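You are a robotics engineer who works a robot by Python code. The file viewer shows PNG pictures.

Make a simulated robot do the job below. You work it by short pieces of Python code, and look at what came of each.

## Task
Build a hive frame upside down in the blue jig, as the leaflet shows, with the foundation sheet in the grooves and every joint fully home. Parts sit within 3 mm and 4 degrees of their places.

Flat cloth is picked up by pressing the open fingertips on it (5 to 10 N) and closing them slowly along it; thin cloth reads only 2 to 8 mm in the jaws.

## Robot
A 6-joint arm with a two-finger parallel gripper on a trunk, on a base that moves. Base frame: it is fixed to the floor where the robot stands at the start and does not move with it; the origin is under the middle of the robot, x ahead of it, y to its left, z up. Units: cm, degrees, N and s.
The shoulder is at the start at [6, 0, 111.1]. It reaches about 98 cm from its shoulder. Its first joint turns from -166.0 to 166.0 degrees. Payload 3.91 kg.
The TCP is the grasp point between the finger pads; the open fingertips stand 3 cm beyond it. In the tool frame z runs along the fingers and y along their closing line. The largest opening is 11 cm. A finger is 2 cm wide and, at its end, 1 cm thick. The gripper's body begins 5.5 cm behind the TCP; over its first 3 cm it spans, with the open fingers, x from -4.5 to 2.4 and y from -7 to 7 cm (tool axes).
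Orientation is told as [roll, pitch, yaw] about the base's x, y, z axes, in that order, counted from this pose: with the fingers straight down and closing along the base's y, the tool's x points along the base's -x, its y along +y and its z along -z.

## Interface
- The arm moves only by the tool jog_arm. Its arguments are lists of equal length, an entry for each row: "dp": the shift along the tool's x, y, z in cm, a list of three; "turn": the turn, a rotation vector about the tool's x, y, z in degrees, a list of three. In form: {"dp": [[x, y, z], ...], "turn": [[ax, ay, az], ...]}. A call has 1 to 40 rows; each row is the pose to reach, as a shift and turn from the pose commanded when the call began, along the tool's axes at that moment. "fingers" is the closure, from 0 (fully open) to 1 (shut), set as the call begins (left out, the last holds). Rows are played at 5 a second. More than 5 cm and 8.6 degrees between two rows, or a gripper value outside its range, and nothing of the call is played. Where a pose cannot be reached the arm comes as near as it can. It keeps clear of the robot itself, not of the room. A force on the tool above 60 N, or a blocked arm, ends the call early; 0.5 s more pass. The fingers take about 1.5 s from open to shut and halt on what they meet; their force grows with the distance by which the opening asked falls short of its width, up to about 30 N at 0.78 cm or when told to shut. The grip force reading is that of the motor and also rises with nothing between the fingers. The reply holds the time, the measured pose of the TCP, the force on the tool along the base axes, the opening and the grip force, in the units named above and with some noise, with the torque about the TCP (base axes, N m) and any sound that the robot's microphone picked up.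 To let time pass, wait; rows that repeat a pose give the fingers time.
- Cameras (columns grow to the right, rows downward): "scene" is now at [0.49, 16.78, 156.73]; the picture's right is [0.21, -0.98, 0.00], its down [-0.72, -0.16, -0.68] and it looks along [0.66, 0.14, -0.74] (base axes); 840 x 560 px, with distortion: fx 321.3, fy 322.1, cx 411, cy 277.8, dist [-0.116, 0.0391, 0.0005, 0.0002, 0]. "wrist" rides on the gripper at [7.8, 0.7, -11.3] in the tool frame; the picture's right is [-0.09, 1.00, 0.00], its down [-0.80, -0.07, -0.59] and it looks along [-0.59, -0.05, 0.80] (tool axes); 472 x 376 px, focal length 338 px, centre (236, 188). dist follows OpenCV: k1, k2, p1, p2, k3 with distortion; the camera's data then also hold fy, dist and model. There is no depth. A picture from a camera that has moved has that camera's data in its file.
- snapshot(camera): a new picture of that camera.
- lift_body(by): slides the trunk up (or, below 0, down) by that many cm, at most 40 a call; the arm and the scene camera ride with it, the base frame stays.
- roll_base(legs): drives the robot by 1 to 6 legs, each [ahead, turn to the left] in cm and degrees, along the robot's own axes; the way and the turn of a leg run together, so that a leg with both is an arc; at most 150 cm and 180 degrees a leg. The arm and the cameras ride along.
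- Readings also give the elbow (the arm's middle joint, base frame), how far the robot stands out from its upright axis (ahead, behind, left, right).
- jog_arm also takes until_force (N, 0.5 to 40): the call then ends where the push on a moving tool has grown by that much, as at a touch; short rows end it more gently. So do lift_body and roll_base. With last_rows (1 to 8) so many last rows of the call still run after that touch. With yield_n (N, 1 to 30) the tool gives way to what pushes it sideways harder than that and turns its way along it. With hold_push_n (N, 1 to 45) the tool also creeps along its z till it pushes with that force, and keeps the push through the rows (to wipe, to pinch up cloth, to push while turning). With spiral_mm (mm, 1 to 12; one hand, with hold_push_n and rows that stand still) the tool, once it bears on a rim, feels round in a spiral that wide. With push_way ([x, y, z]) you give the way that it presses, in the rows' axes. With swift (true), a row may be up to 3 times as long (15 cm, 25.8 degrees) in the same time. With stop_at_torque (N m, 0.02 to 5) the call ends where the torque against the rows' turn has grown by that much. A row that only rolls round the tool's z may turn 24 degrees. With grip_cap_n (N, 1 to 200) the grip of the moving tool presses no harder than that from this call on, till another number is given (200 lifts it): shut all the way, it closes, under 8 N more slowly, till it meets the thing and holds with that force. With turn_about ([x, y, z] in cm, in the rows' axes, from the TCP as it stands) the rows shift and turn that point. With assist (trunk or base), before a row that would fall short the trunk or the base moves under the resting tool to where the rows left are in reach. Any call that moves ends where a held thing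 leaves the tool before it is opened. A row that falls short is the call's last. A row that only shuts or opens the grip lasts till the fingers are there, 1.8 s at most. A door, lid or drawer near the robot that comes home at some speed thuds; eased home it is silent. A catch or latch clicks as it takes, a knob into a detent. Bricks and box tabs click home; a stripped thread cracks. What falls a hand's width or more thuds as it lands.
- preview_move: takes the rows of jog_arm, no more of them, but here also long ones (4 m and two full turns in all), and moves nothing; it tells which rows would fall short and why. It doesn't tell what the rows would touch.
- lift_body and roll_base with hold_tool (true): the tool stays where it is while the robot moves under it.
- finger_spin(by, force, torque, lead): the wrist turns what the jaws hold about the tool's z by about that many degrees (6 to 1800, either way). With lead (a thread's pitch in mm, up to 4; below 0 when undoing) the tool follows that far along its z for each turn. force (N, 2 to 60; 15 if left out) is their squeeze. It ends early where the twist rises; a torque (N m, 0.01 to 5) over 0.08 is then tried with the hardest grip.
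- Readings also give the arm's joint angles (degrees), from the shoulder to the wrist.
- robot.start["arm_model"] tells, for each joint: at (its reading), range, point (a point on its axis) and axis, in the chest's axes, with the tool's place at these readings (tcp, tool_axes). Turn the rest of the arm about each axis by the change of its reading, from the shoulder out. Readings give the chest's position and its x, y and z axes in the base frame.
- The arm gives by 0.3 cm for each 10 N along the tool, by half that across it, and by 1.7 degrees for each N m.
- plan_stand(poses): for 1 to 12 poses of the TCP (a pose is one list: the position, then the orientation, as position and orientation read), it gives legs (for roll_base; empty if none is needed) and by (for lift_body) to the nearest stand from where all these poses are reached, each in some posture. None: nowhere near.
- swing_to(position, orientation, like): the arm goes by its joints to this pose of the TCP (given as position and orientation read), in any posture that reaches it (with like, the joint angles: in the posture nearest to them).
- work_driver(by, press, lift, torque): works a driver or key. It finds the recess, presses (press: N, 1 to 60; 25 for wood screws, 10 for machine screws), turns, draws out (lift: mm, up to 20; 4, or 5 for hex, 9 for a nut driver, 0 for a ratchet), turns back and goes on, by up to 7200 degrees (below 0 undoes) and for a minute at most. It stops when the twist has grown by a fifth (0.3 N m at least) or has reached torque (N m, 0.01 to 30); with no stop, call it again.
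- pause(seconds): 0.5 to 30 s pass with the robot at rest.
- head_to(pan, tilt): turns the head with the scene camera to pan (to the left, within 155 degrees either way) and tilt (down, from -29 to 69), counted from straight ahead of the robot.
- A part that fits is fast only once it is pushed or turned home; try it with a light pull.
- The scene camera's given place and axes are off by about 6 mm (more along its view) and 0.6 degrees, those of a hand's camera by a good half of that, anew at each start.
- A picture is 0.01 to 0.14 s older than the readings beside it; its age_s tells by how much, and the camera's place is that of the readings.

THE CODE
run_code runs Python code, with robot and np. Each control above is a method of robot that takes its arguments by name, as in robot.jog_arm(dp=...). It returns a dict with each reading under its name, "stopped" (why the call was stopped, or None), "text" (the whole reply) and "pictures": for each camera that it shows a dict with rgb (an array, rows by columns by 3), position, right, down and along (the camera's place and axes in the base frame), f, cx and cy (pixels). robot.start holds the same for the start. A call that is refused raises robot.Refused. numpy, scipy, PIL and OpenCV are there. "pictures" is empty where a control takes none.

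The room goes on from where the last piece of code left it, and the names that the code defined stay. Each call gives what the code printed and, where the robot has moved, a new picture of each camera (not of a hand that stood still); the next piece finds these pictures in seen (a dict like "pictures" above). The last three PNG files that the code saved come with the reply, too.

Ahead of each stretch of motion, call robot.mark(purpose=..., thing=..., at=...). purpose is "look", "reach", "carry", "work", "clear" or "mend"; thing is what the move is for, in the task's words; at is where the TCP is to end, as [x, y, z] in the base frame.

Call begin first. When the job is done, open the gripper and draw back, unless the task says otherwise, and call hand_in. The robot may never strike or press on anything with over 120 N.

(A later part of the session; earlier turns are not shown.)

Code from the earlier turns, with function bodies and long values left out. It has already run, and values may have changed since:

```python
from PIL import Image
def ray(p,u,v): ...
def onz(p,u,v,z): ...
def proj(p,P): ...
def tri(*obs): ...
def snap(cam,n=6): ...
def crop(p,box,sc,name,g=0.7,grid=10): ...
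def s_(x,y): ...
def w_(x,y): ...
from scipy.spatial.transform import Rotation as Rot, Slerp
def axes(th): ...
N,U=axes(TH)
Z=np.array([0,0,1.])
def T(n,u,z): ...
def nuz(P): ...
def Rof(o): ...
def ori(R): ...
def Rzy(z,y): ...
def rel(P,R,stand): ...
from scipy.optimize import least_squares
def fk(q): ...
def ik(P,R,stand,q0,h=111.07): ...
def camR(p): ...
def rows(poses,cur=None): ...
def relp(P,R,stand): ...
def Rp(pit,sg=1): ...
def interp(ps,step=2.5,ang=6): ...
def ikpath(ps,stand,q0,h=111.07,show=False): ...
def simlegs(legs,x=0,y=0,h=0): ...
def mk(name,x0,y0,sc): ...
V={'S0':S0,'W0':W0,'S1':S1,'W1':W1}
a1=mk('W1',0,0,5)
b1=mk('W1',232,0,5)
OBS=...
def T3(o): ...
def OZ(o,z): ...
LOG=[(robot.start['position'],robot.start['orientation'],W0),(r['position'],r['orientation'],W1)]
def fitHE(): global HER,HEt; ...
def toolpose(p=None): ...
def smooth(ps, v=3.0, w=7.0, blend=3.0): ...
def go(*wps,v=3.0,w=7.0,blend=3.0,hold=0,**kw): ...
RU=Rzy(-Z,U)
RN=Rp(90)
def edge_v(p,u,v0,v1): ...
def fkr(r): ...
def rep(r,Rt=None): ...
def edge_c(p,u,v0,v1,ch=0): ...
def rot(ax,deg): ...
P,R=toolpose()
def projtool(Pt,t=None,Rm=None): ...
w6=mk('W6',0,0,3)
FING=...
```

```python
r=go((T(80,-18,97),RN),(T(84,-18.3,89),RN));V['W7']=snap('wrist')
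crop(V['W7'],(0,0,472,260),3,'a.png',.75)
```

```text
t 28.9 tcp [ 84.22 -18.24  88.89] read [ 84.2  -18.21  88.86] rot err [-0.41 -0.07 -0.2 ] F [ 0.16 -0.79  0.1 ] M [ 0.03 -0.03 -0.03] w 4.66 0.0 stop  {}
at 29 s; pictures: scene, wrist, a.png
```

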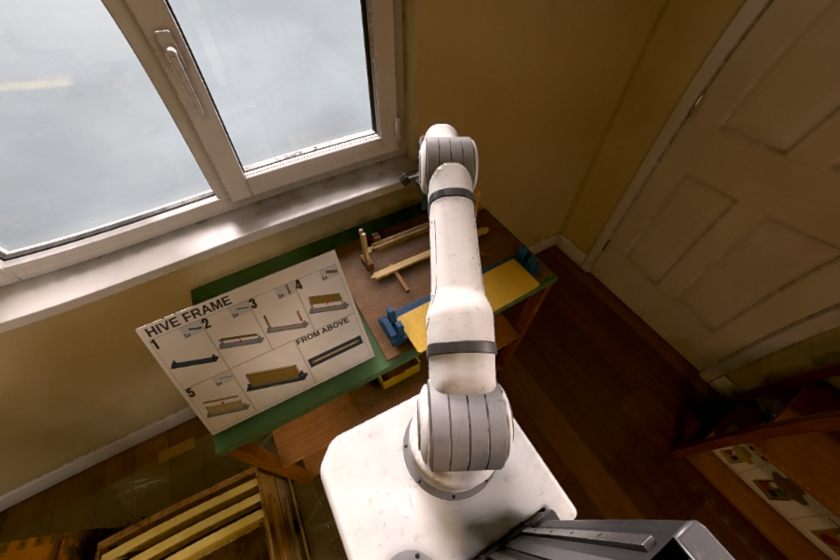

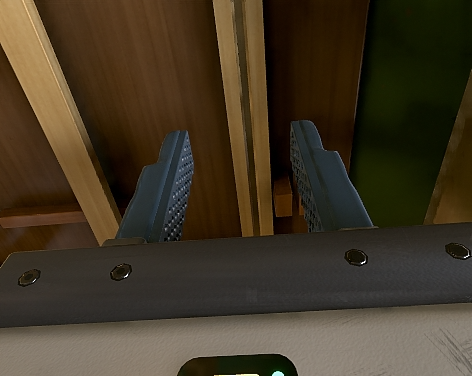

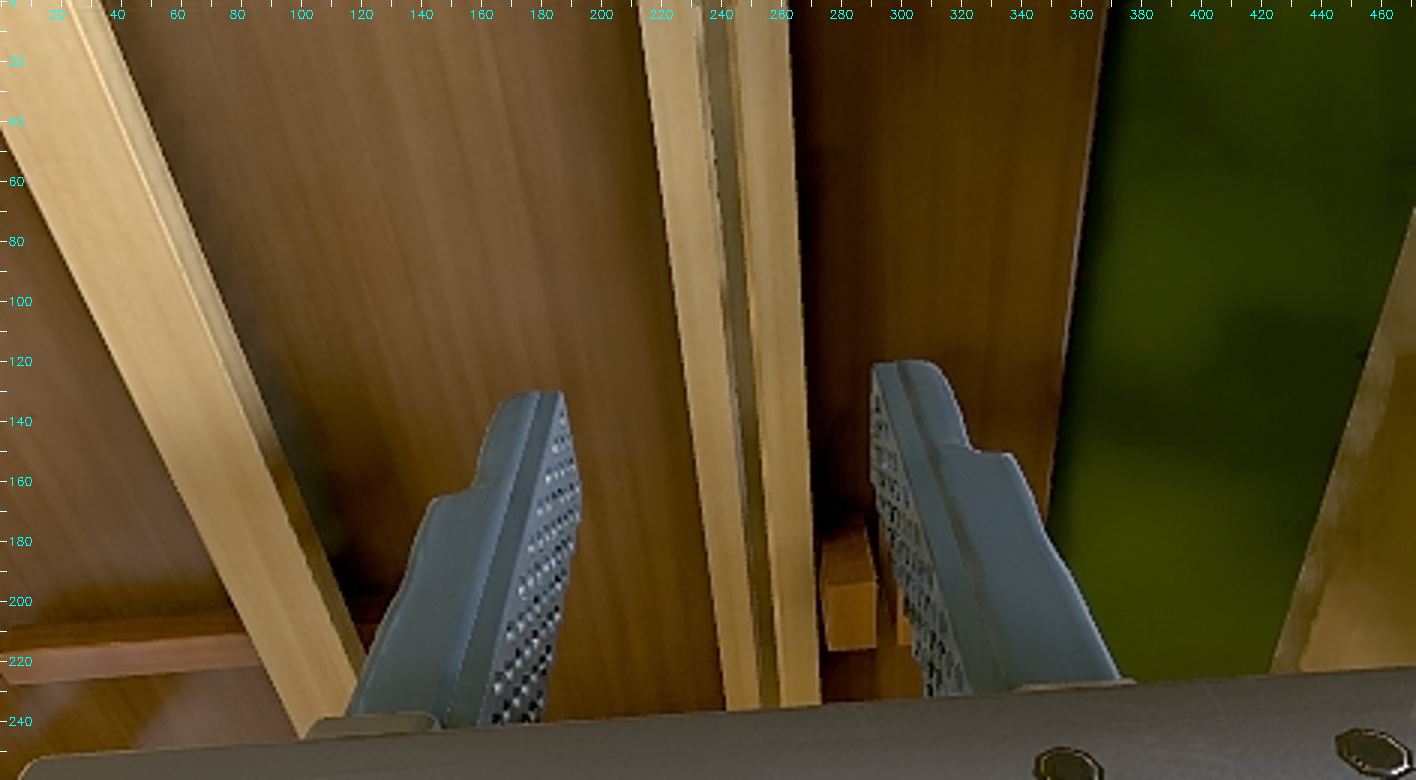

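```python
from scipy.ndimage import map_coordinates
def refine(o,dirv,z=81,rng=2.0,L=6):
    p=V[o[0]];P=onz(p,o[1],o[2],z) if z is not None else None
    if z is None: t=np.array(dirv,float)
    else: q=proj(p,[P,P+.1*np.array(dirv)]);t=q[1]-q[0]
    t=t/np.linalg.norm(t);nn=np.array([t[1],-t[0]])
    s=np.arange(-rng-1,rng+1.01,.1);l=np.arange(-L,L+.1,.5)
    xy=np.array(o[1:])[None,None]+s[:,None,None]*nn+l[None,:,None]*t
    g=np.stack([map_coordinates(p['flt'][...,c],[xy[...,1],xy[...,0]],order=3,mode='nearest').mean(1) for c in range(3)],1)
    d=np.linalg.norm(g[10:]-g[:-10],axis=1);i=d.argmax();q=np.array(o[1:])+s[i+5]*nn
    return (o[0],q[0],q[1])
w7=mk('W7',0,0,3);w6z=mk('W6',352,0,5.5)
PAR=dict(th=18.2,zm=79.2,zj=80.38,jb=59.3,mf=90,mr=-42,ml=16,tn=83,tw=2.7,ty=0,tz=81.1,bn=71,bw=2.4,by=0,bz=82,zs=80.66,sn=51.2,sw=12,sy=0,rn=87.7,ru=-26,rz=81.7,rs=.5,rw=1.4,rl=2,ln=64,lu=-26.5,lz=80.4,lw=1.2)
for k in ('cx','cy','cz','ax','ay','az'):PAR[k]=0.
PAR['fg']=.07
PRI={'cx':(0,.3),'cy':(0,.3),'cz':(0,.3),'ax':(0,.35),'ay':(0,.35),'az':(0,.35),'zs':(80.66,.04),'fg':(.05,.05)}
OB=[]  # (view,u,v), expr of one point, or of two points on a line
def pt(o,e): OB.append((o,compile(e,'','eval'),None,e))
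def ln(o,e,ax,z=81,rf=True):
    if rf:o=refine(o,{'u':U,'n':N,'z':Z}[ax],z)
    OB.append((o,compile(e,'','eval'),ax,e))
for o in (a1(300,422),b1(950,207),w6(486,30),w6(552,370)): ln(o,'jb,s,zj','u')
for o in (w6(1375,540),w7(1103,30),w7(1052,470)): ln(o,'mf,s,zm','u')
for o in (w7(643,30),w7(722,680)): ln(o,'tn+ty*s,s,tz','u')
for o in (w7(791,30),w7(820,680),w6z(620,50),w6z(320,1150),b1(300,1094),a1(800,1152)): ln(o,'tn+tw+ty*s,s,tz','u')
for o in (w7(20,165),w7(270,680),w6(905,30),w6(898,330)): ln(o,'bn+by*s,s,bz','u')
for o in (w6(987,30),w6(969,350),b1(300,805),a1(900,860)): ln(o,'bn+bw+by*s,s,bz','u')
for o in (('W2',20,11.4),('W2',70,5.4),('W3',20,19.5),('W3',150,6.5),a1(400,46)): ln(o,'sn+sy*s,s,zs','u')
for o in (('W2',150,198.5),('W2',340,183.5),a1(550,553),b1(750,409),b1(100,475)): ln(o,'sn+sw+sy*s,s,zs','u')
pt(w7(829,586),'rn-rs/2-rw,ru+rl/2,rz');pt(w7(876,582),'rn-rs/2,ru+rl/2,rz');pt(w7(830,650),'rn-rs/2-rw,ru-rl/2,rz');pt(w7(875,647),'rn-rs/2,ru-rl/2,rz');pt(w7(897,644),'rn+rs/2,ru-rl/2,rz')
pt(w6z(496,678),'rn-rs/2-rw,ru+rl/2,rz');pt(w6z(561,673),'rn-rs/2,ru+rl/2,rz');pt(w6z(474,773),'rn-rs/2-rw,ru-rl/2,rz');pt(w6z(535,769),'rn-rs/2,ru-rl/2,rz');pt(w6z(562,767),'rn+rs/2,ru-rl/2,rz');pt(w6z(624,762),'rn+rs/2+rw,ru-rl/2,rz');pt(w6z(653,666),'rn+rs/2+rw,ru+rl/2,rz');pt(w6z(570,603),'rn+rs/2+rw,ru+rl/2,zm')
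pt(a1(866,1203),'rn-rs/2,ru-rl/2,rz');pt(a1(922,1198),'rn-rs/2,ru+rl/2,rz')
pt(w6(687,435),'ln,lu+lw/2,lz');pt(w6(690,461),'ln,lu-lw/2,lz')
for o in (a1(680,600),a1(725,745),w7(100,678),w7(220,668),w6(800,452)): ln(o,'s,lu-lw/2,lz','n')
def cam_corr(p,d):
    Rc=camR(p);Rt=Rc@HER.T;q=dict(p);q['position']=p['position']+Rt@np.array([d['cx'],d['cy'],d['cz']])
    M=Rt@Rot.from_rotvec(np.radians([d['ax'],d['ay'],d['az']])).as_matrix()@HER;q['right'],q['down'],q['along']=M.T;return q
def resid(x,keys,show=False):
    d=dict(zip(keys,x));n_,u_=axes(d['th']);B=np.stack([n_,u_,Z],1);O=T(55,-13,0)-B@np.array([55,-13,0]);C={};out=[]
    for o,c,ax,e in OB:
        if o[0] not in C: C[o[0]]=cam_corr(V[o[0]],d)
        if ax is None: rr=list(proj(C[o[0]],O+B@np.array(eval(c,d.copy())))[0]-o[1:])
        else:
            s0_={'u':-20,'n':65,'z':82}[ax];Pa,Pb=[O+B@np.array(eval(c,dict(d,s=s_))) for s_ in (s0_,s0_+1)]
            oo,dd=ray(C[o[0]],o[1],o[2]);nn=np.cross(Pa-oo,Pb-Pa);rr=[337.5*dd@nn/np.linalg.norm(nn)]
        out+=[v/.4 for v in rr]
        if show and np.abs(rr).max()>show: print('  ',o[0],np.round(o[1:]),e,np.round(rr,1))
    for Pt,o in FING:
        Pt=np.array(Pt,float);Pt[1]+=np.sign(Pt[1])*d['fg']
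        rr=projtool(Pt,HEt+[d['cx'],d['cy'],d['cz']],Rot.from_rotvec(np.radians([d['ax'],d['ay'],d['az']])).as_matrix()@HER)[0]-o[1:];out+=list(rr/[.5,1.5])
        if show and np.abs(rr).max()>show: print('  fing',Pt,rr.round(1))
    out+=[(d[k]-m)/s_ for k,(m,s_) in PRI.items()]
    return np.array(out)
def solve(show=.8,only=None):
    keys=list(PAR);s=least_squares(resid,[PAR[k] for k in keys],args=(keys,),loss='soft_l1',f_scale=2);PAR.update(zip(keys,s.x))
    sd=np.sqrt(np.diag(np.linalg.pinv(s.jac.T@s.jac)));print('rms',np.sqrt(np.mean(s.fun**2)).round(2),' '.join(f'{k}={v:.3f}({e:.2f})' for k,v,e in zip(keys,s.x,sd) if only is None or k in only));resid(s.x,keys,show)
solve()
def OZ(o,z):
    p=V[o[0]];return nuz(onz(cam_corr(p,PAR) if o[0][0]=='W' else p,o[1],o[2],z))
```

```text
code23:57: RuntimeWarning: invalid value encountered in sqrt
  sd=np.sqrt(np.diag(np.linalg.pinv(s.jac.T@s.jac)));print('rms',np.sqrt(np.mean(s.fun**2)).round(2),' '.join(f'{k}={v:.3f}({e:.2f})' for k,v,e in zip(keys,s.x,sd) if only is None or k in only));resid(s.x,keys,show)
rms 0.9 th=18.587(0.15) zm=78.635(0.14) zj=79.877(0.22) jb=59.357(0.06) mf=91.955(0.05) mr=-31.635(0.00) ml=19.261(nan) tn=83.335(0.04) tw=2.558(0.03) ty=0.000(0.00) tz=80.380(0.12) bn=71.701(0.07) bw=2.299(0.06) by=0.002(0.00) bz=80.740(0.10) zs=80.637(0.04) sn=51.366(0.06) sw=12.039(0.06) sy=0.007(0.00) rn=87.480(0.04) ru=-26.087(0.06) rz=81.624(0.11) rs=0.527(0.03) rw=1.118(0.02) rl=1.975(0.02) ln=63.914(0.05) lu=-27.136(0.09) lz=79.805(0.19) lw=1.117(0.06) cx=-0.094(0.05) cy=-0.179(0.03) cz=0.185(0.07) ax=-0.151(0.05) ay=0.182(0.07) az=0.122(0.12) fg=0.082(0.02)
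   W6 [160.  10.] jb,s,zj [-1.2]
   W6 [185. 122.] jb,s,zj [1.8]
   W6 [303.  10.] bn+by*s,s,bz [0.8]
   W6 [442. 123.] rn-rs/2-rw,ru+rl/2,rz [0.8 0.2]
  fing [ 1.         -5.58165108  3.        ] [-0.4 -0.9]
  fing [-1.         -5.58165108  3.        ] [0.4 1. ]
  fing [1.         5.58165108 3.        ] [ 0.1 -1. ]
  fing [-1.          5.58165108  3.        ] [-1.   0.3]
at 29 s; pictures: none, as the robot has not moved
```

```python
for k in ('mr','ml'):PAR.pop(k)
C0=T(55,-13,0)
def setframe(th):
    global N,U,O,RU,RN
    N,U=axes(th);O=C0-55*N+13*U;RU=Rzy(-Z,U);RN=Rp(90)
def T(n,u,z): return O+n*N+u*U+z*Z
def nuz(P): P=np.array(P)-O; return np.stack([P@N,P@U,P@Z],-1).round(2)
def vec(P): P=np.array(P); return np.stack([P@N,P@U,P@Z],-1).round(2)
def rep(r,Rt=None):
    P,R=toolpose()
    LOG.append((r['position'],r['orientation'],P,ori(R),fkr(r)[0]))
    ex={k:r[k] for k in r if k not in robot.start and not k.startswith('joints allow') and not k.startswith('stopped')}
    print('t',r['time_s'],'tcp',nuz(P),'read',nuz(r['position']),'rot err',None if Rt is None else vec(Rot.from_matrix(R@Rt.T).as_rotvec(degrees=True)),'F',vec(r['force']),'M',vec(r['moment']),'w',r['width'],r['finger_force'],'stop',(r['stopped'] or '')[:200],ex)
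setframe(18.55)
r=go((T(84.6,-18.3,83.2),RN),v=2)
r=go((T(84.6,-18.3,81.3),RN),v=.3,until_force=3);V['W8']=snap('wrist')
```

```text
t 30.4 tcp [ 84.39 -18.45  83.17] read [ 84.4  -18.43  83.43] rot err [ 0.06  0.01 -0.1 ] F [-0.88  0.82  0.1 ] M [-0.01  0.01  0.01] w 4.66 0.1 stop  {}
t 32.6 tcp [ 84.61 -18.24  81.85] read [ 84.54 -18.01  81.96] rot err [ 0.16 -0.08  0.06] F [-0.16 -0.16  1.1 ] M [-0.01 -0.01 -0.01] w 4.63 0.2 stop stopped in row 9: the force on the tool changed by as much as was asked; the commanded pose now lies on the row's line, as far along as the tool got {}
at 33 s; pictures: scene, wrist
```

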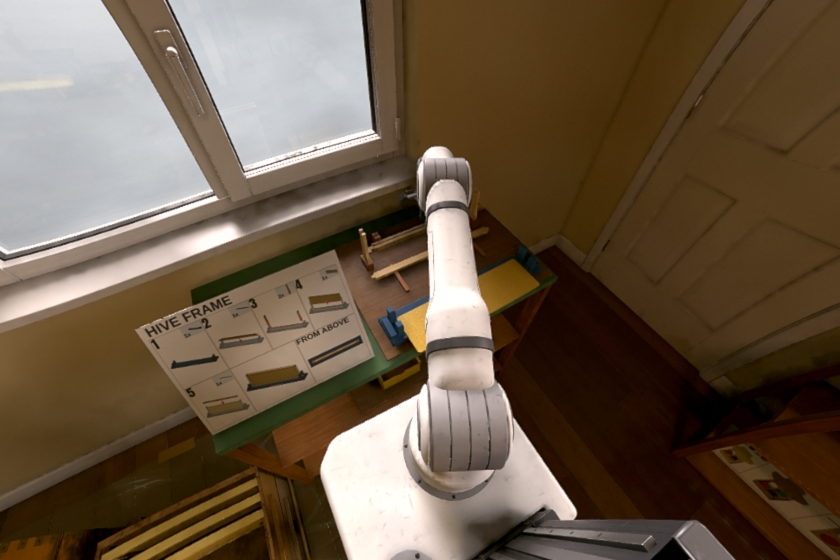

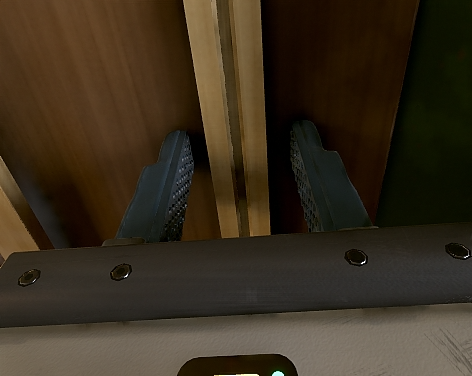

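```python
def grip(f,dP=np.zeros(3),**kw):
    P,R=toolpose();r=robot.jog_arm(dp=[list(map(float,R.T@dP))],turn=[[0,0,0]],fingers=f,**kw);rep(r);return r
P,R=toolpose()
r=robot.jog_arm(dp=[[0,0,-.15]]*5,turn=[[0,0,0]]*5,fingers=1);rep(r,RN);V['W9']=snap('wrist')
crop(V['W9'],(130,0,360,250),4,'a.png',.7)
```

```text
t 33.6 tcp [ 84.65 -18.19  81.92] read [ 84.53 -18.08  81.99] rot err [0.23 0.03 0.03] F [0.06 0.19 1.  ] M [-0.01 -0.01  0.03] w 2.45 30.3 stop  {'mean force': [-0.26, -0.44, 0.68]}
at 34 s; pictures: scene, wrist, a.png
```

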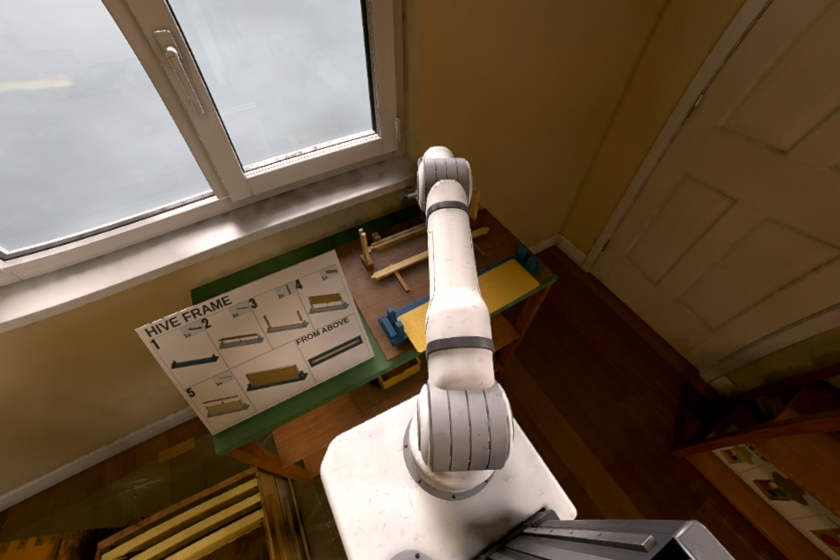

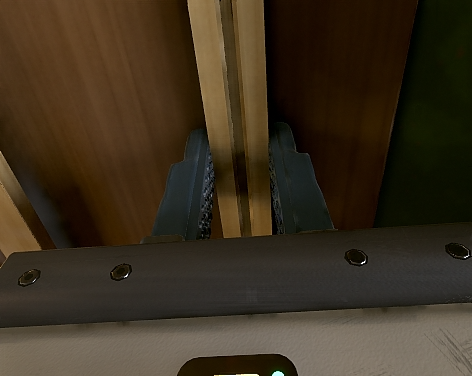

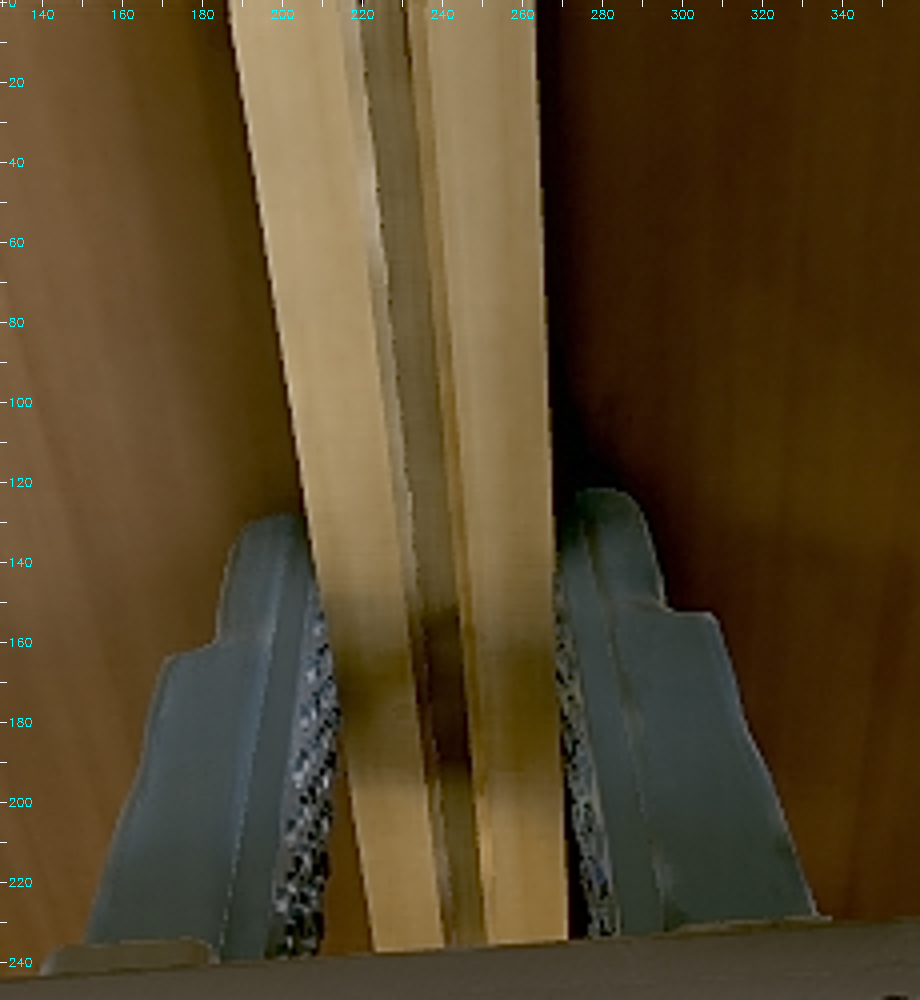

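```python
robot.mark(purpose='carry',thing='top bar',at=list(T(66.6,-12.8,83)))
r=go((T(84.6,-18.2,99.8),RN),(T(72,-14,99.8),RN),(T(66.6,-12.8,92),RN),(T(66.6,-12.8,84.5),RN),v=2.6,blend=2.5);V['W10']=snap('wrist')
```

```text
t 38.3 tcp [ 66.67 -12.95  84.39] read [ 66.65 -12.9   84.59] rot err [-0.12  0.25 -0.02] F [-0.92 -0.54 -0.6 ] M [-0.    0.02  0.  ] w 2.45 30.0 stop  {}
at 38 s; pictures: scene, wrist
```

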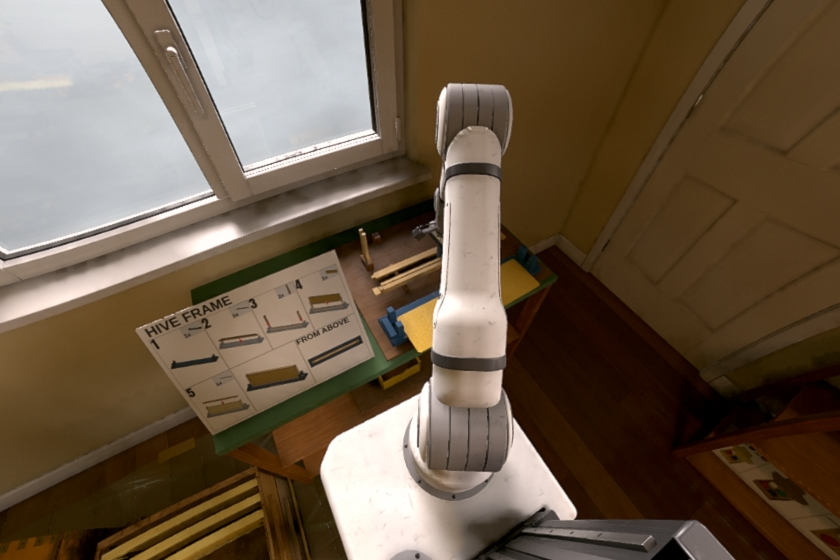

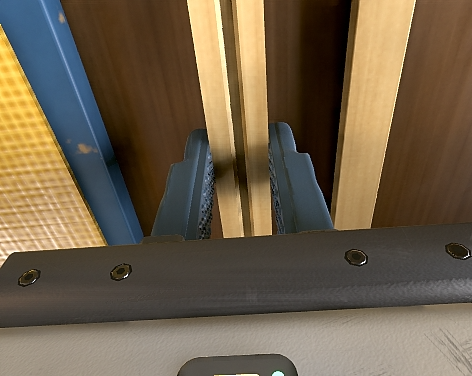

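```python
r=go((T(66.6,-12.8,82.3),RN),v=.3,until_force=3)
assert r['stopped']
V['W11']=snap('wrist');TOPPOSE=toolpose()
robot.mark(purpose='clear',thing='top bar',at=list(T(66.6,-12.8,87)))
grip(1-4.4/11)
r=go((T(66.6,-12.8,88),RN),v=2.5);V['W12']=snap('wrist')
RH=rot(Z,1.6)@Rp(0)
robot.mark(purpose='reach',thing='foundation sheet',at=list(T(44.9,-13.1,80.8)))
r=go((T(58,-13,91),Rp(75)),(T(48,-13,90),Rp(45)),(T(41,-13,86),Rp(15)),(T(40.3,-13.2,81.2),RH),fingers=1-1.5/11,w=6);V['W13']=snap('wrist');print(r['joint angles'])
```

```text
t 40.3 tcp [ 66.47 -12.83  83.06] read [ 66.31 -12.87  83.2 ] rot err [-0.05 -0.17 -0.12] F [-0.51 -0.57  0.3 ] M [-0.16  0.02 -0.08] w 2.45 30.3 stop stopped in row 8: the force on the tool changed by as much as was asked; the commanded pose now lies on the row's line, as far along as the tool got {}
t 40.9 tcp [ 66.24 -12.95  83.24] read [ 66.29 -12.86  83.23] rot err None F [ 0.44 -0.89  0.2 ] M [-0.02 -0.03  0.02] w 4.47 0.1 stop  {'mean force': [-0.21, 0.15, 0.3]}
t 41.9 tcp [ 66.92 -12.72  87.75] read [ 66.74 -12.54  87.8 ] rot err [ 0.1  -0.12  0.41] F [-0.09  0.03 -0.3 ] M [ 0.    0.03 -0.01] w 4.47 0.0 stop  {}
t 45.9 tcp [ 40.26 -13.21  81.46] read [ 40.03 -13.04  81.48] rot err [-0.12 -0.21 -0.22] F [-0.47 -0.16  0.7 ] M [ 0.02 -0.01 -0.01] w 1.41 0.2 stop  {}
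[91.4, 75.8, 0.0, 125.9, 86.0, 88.5, -112.0]
at 46 s; pictures: scene, wrist
```

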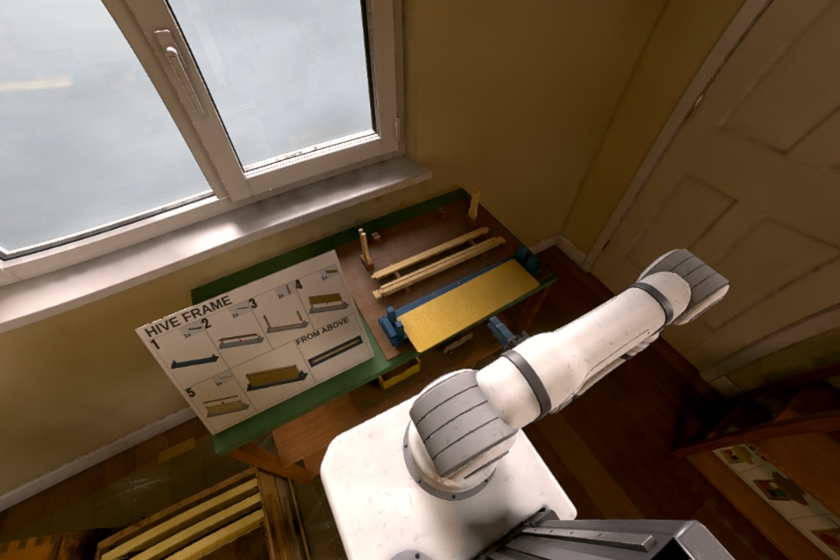

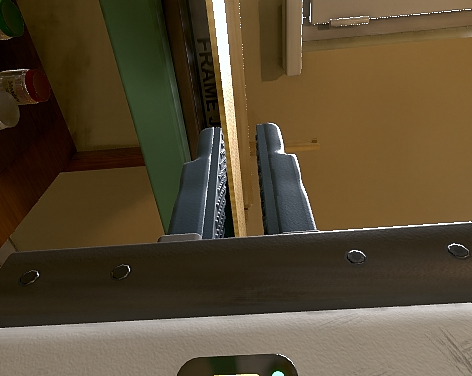

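```python
V['S13']=snap('scene',10)
crop(V['W13'],(130,0,360,250),4.5,'a.png',.7);crop(V['S13'],(345,175,565,365),6,'b.png')
def ON(o,n):
    p=V[o[0]];oo,d=ray(cam_corr(p,PAR) if o[0][0]=='W' else p,o[1],o[2]);return nuz(oo+d*(n-(oo-O)@N)/(d@N))
def OU(o,u):
    p=V[o[0]];oo,d=ray(cam_corr(p,PAR) if o[0][0]=='W' else p,o[1],o[2]);return nuz(oo+d*(u-(oo-O)@U)/(d@U))
def T3(o): P,e=tri(*[(cam_corr(V[a],PAR) if a[0]=='W' else V[a],u,v) for a,u,v in o]);return nuz(P),e
print('sill',T3(OBS['sill']+[('W13',302,74)]))
```

```text
sill (array([ 93.93, -25.71,  92.91]), [0.27, 0.27, 0.04])
at 46 s; pictures: a.png, b.png
```

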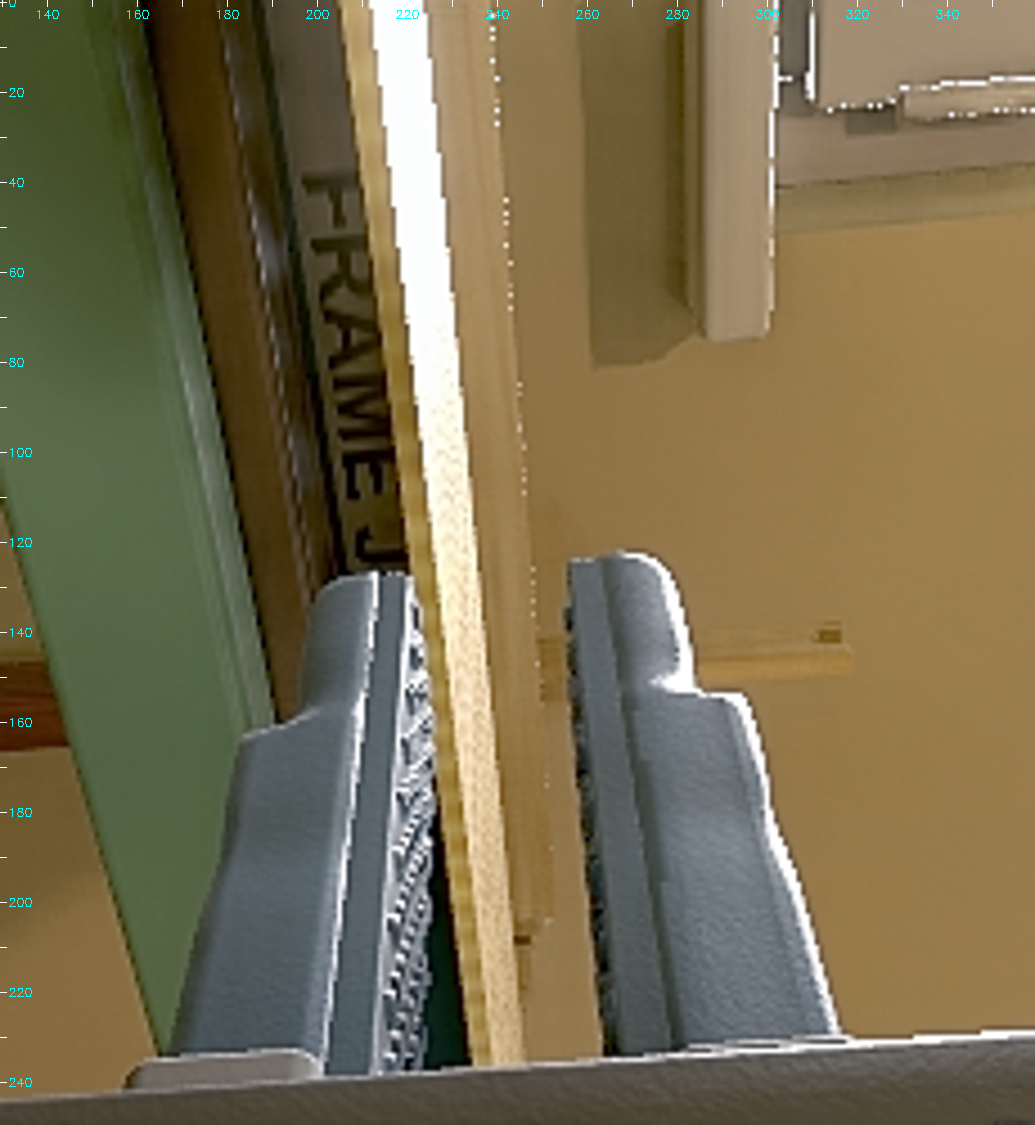

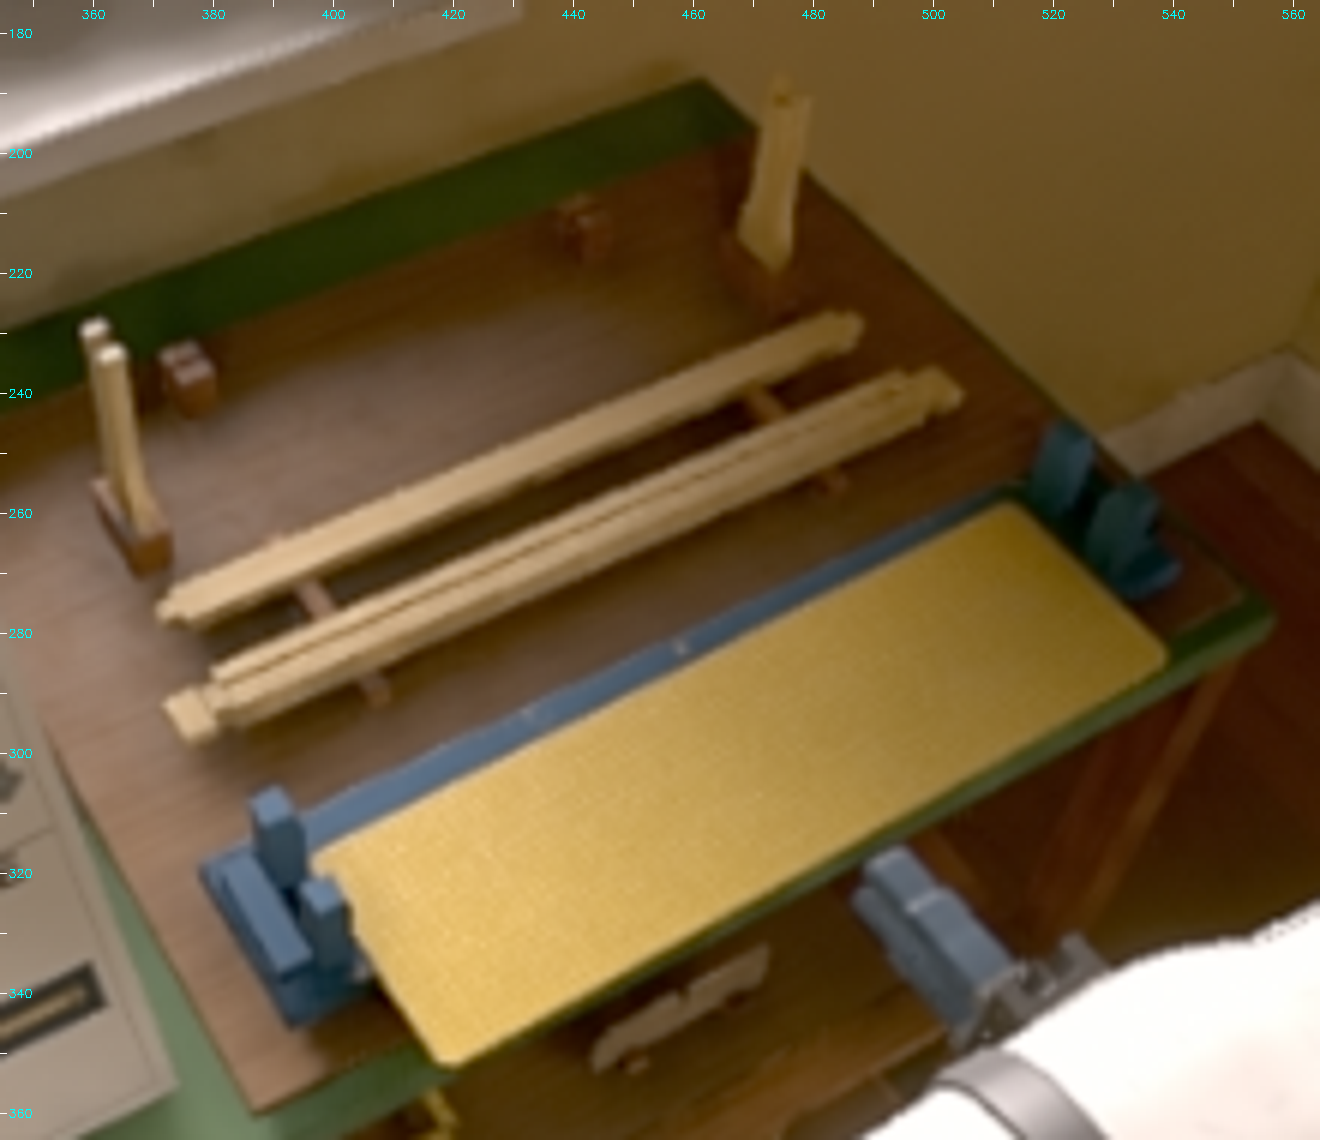

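```python
w13=mk('W13',130,0,4.5)
for x in [(345,30),(385,330),(462,1000)]: print('bottom',ON(refine(w13(*x),(.12,1),None),45.25))
for x in [(376,30),(411,330),(487,1000)]: print('top',ON(refine(w13(*x),(.12,1),None),45.25))
print('mat edge',ON(w13(200,330),47.6),'side top',ON(w13(852,658),77.5))
s13=mk('S13',345,175,6)
print([OZ(s13(*x),80.65) for x in [(446,1072),(1172,660),(1012,498),(306,860)]],'finger tip',OZ(s13(880,855),83.2))
```

```text
bottom [45.25 -7.41 80.49]
bottom [ 45.25 -10.26  80.49]
bottom [ 45.25 -19.67  80.51]
top [45.25 -7.44 80.78]
top [ 45.25 -10.29  80.79]
top [ 45.25 -19.71  80.8 ]
mat edge [ 47.6  -10.73  78.09] side top [ 77.5  -32.41  93.17]
[array([43.8 ,  8.59, 80.65]), array([ 44.6 , -33.68,  80.65]), array([ 56.84, -33.69,  80.65]), array([55.87,  8.88, 80.65])] finger tip [ 42.14 -12.58  83.2 ]
at 46 s; pictures: none, as the robot has not moved
```

```python
r=go((T(41.6,-13.2,80.8),RH),(T(44.85,-13.1,80.8),RH),v=.5,blend=.3,until_force=4);V['W14']=snap('wrist')
```

```text
t 48.7 tcp [ 44.94 -13.04  80.69] read [ 44.73 -12.86  80.7 ] rot err [-0.08 -0.02  0.29] F [-0.16  0.16 -0.2 ] M [-0.03 -0.01  0.  ] w 1.41 0.0 stop  {}
at 49 s; pictures: scene, wrist
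```

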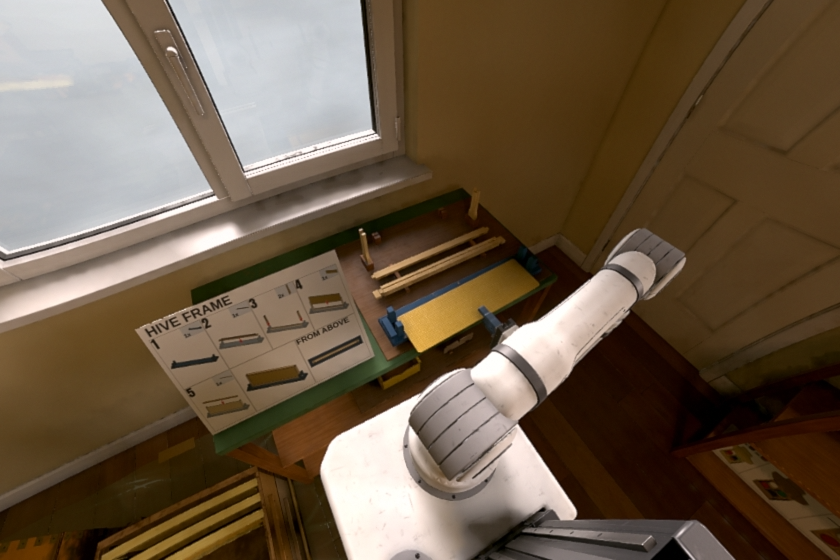

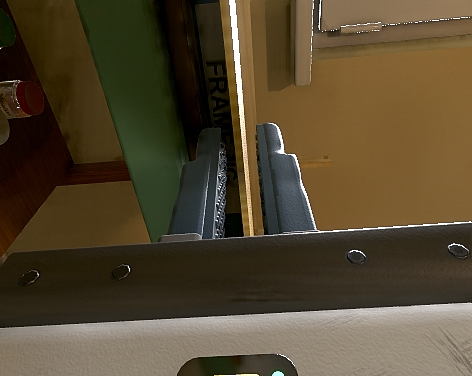

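```python
V['S14']=snap('scene')
grip(1);V['W15']=snap('wrist');SHG=toolpose()
robot.mark(purpose='carry',thing='foundation sheet',at=list(T(87.5,-12.9,91.3)))
P,R=toolpose()
r=go((P+7*Z,R),v=1.2,until_force=8);V['W16']=snap('wrist')
```

```text
t 49.6 tcp [ 44.87 -13.07  80.82] read [ 44.74 -12.8   80.75] rot err None F [0.38 0.19 0.3 ] M [-0.07 -0.05  0.02] w 0.25 29.7 stop  {'mean force': [-0.12, 0.04, -0.04]}
t 52.9 tcp [ 44.72 -12.96  87.79] read [ 44.55 -12.92  87.74] rot err [-0.21 -0.07 -0.02] F [ 0.85 -0.29 -0.8 ] M [-0.02  0.04 -0.01] w 0.24 29.9 stop  {}
at 53 s; pictures: scene, wrist
```

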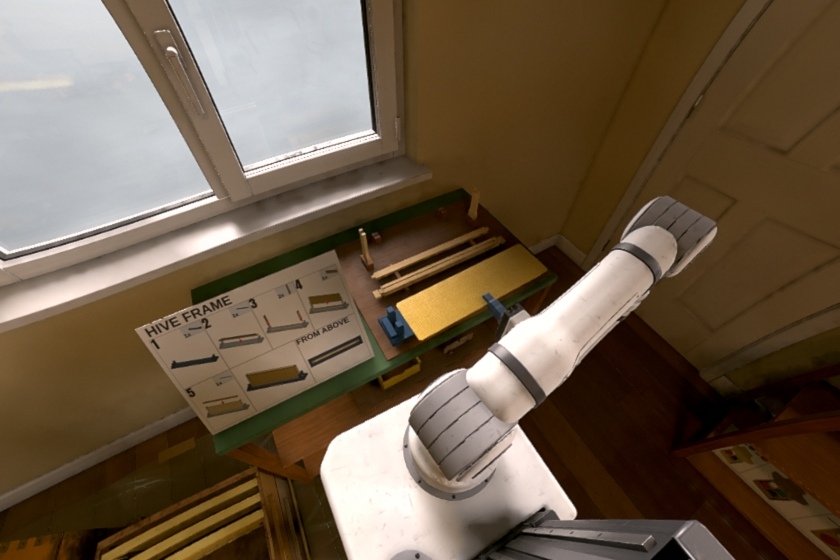

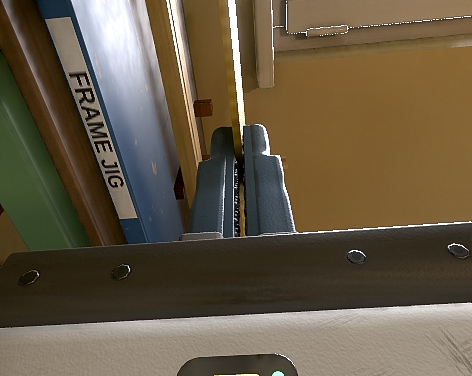

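```python
r=go((T(50,-13,93),Rp(5)),(T(60,-13,104),Rp(45)),(T(70,-13,108.7),Rp(85)),(T(75,-13,108.7),RN),v=2.6,w=5);V['W17']=snap('wrist');V['S17']=snap('scene')
crop(V['W17'],(0,0,472,260),3,'a.png',.7)
```

```text
t 57.9 tcp [ 75.22 -13.25 108.32] read [ 75.11 -13.1  108.25] rot err [ 0.16 -0.28 -0.15] F [-0.25 -0.44 -1.6 ] M [-0.03  0.02  0.05] w 0.25 29.7 stop  {}
at 58 s; pictures: scene, wrist, a.png
```

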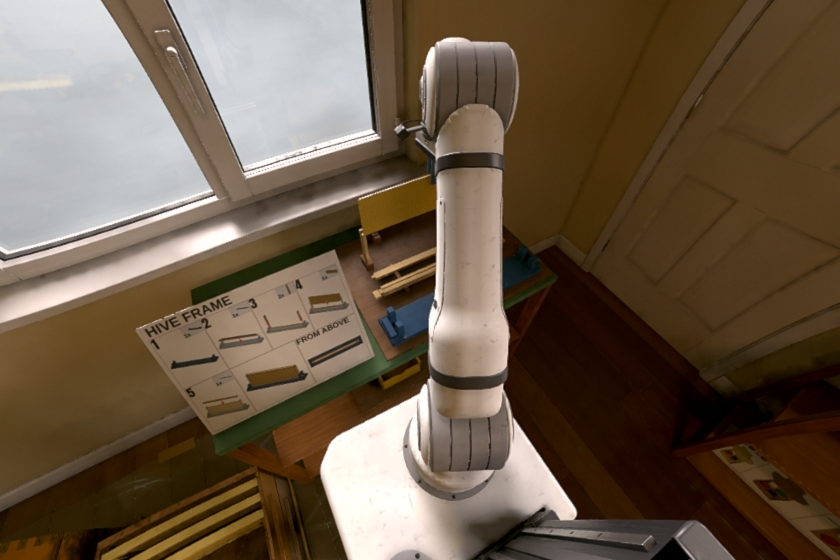

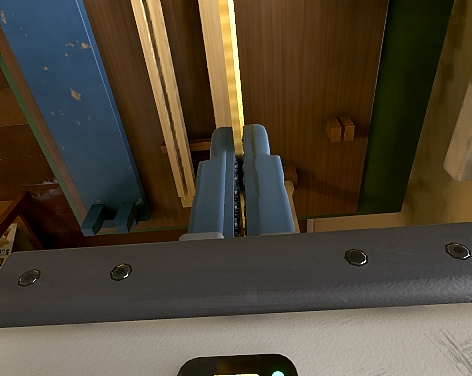

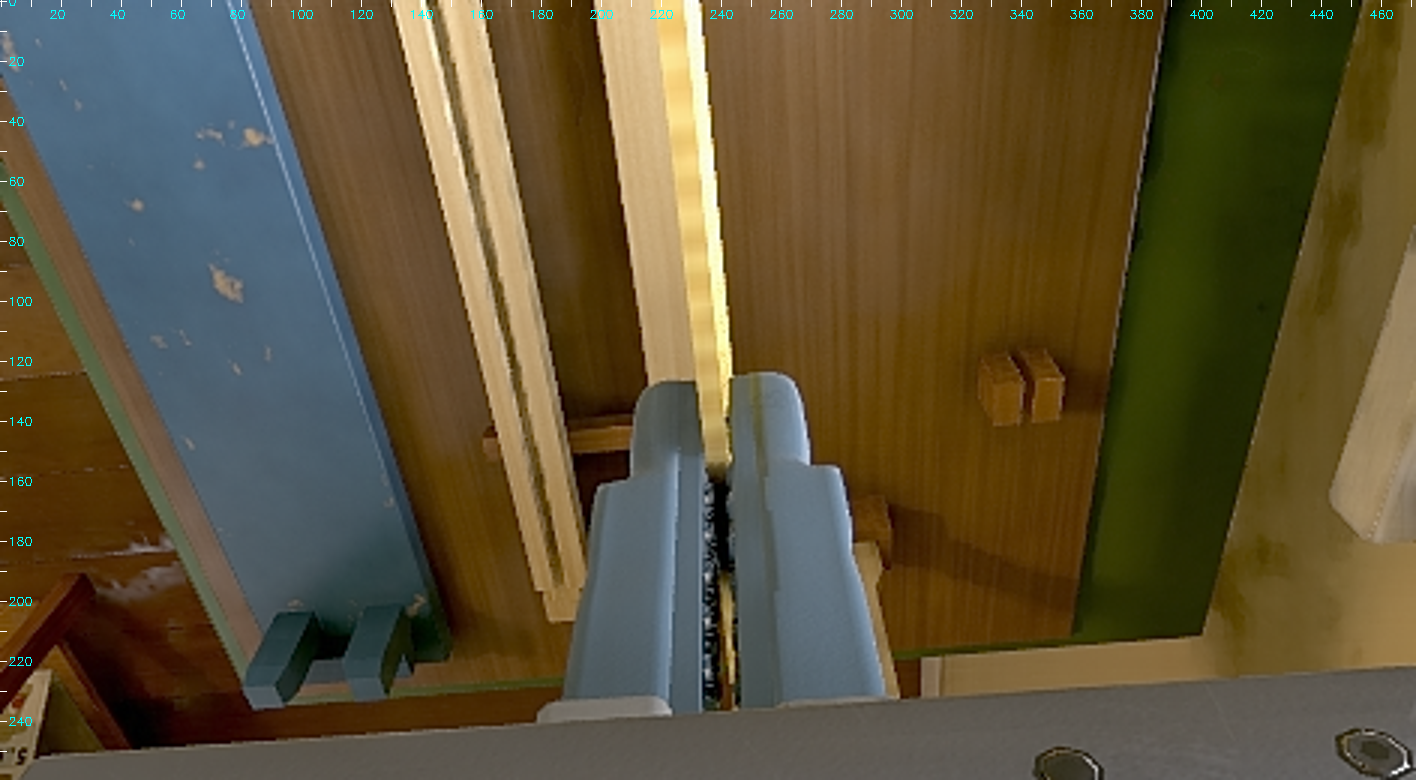

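```python
def multi(items,name,g=.7):
    ims=[]
    for vn,box,sc in items:
        crop(V[vn],box,sc,'/tmp/t.bmp',g);ims.append(np.array(Image.open('/tmp/t.bmp')))
    H=max(i.shape[0] for i in ims);Image.fromarray(np.hstack([np.pad(i,((0,H-i.shape[0]),(0,0),(0,0))) for i in ims])).save(name)
multi([('W17',(315,105,365,155),12),('W1',(312,185,372,235),12)],'a.png')
multi([('W17',(70,185,200,245),10)],'b.png',.6)
multi([('W1',(0,0,75,95),9),('W1',(402,0,472,60),9)],'c.png',.6)
```

```text
at 58 s; pictures: a.png, b.png, c.png
```

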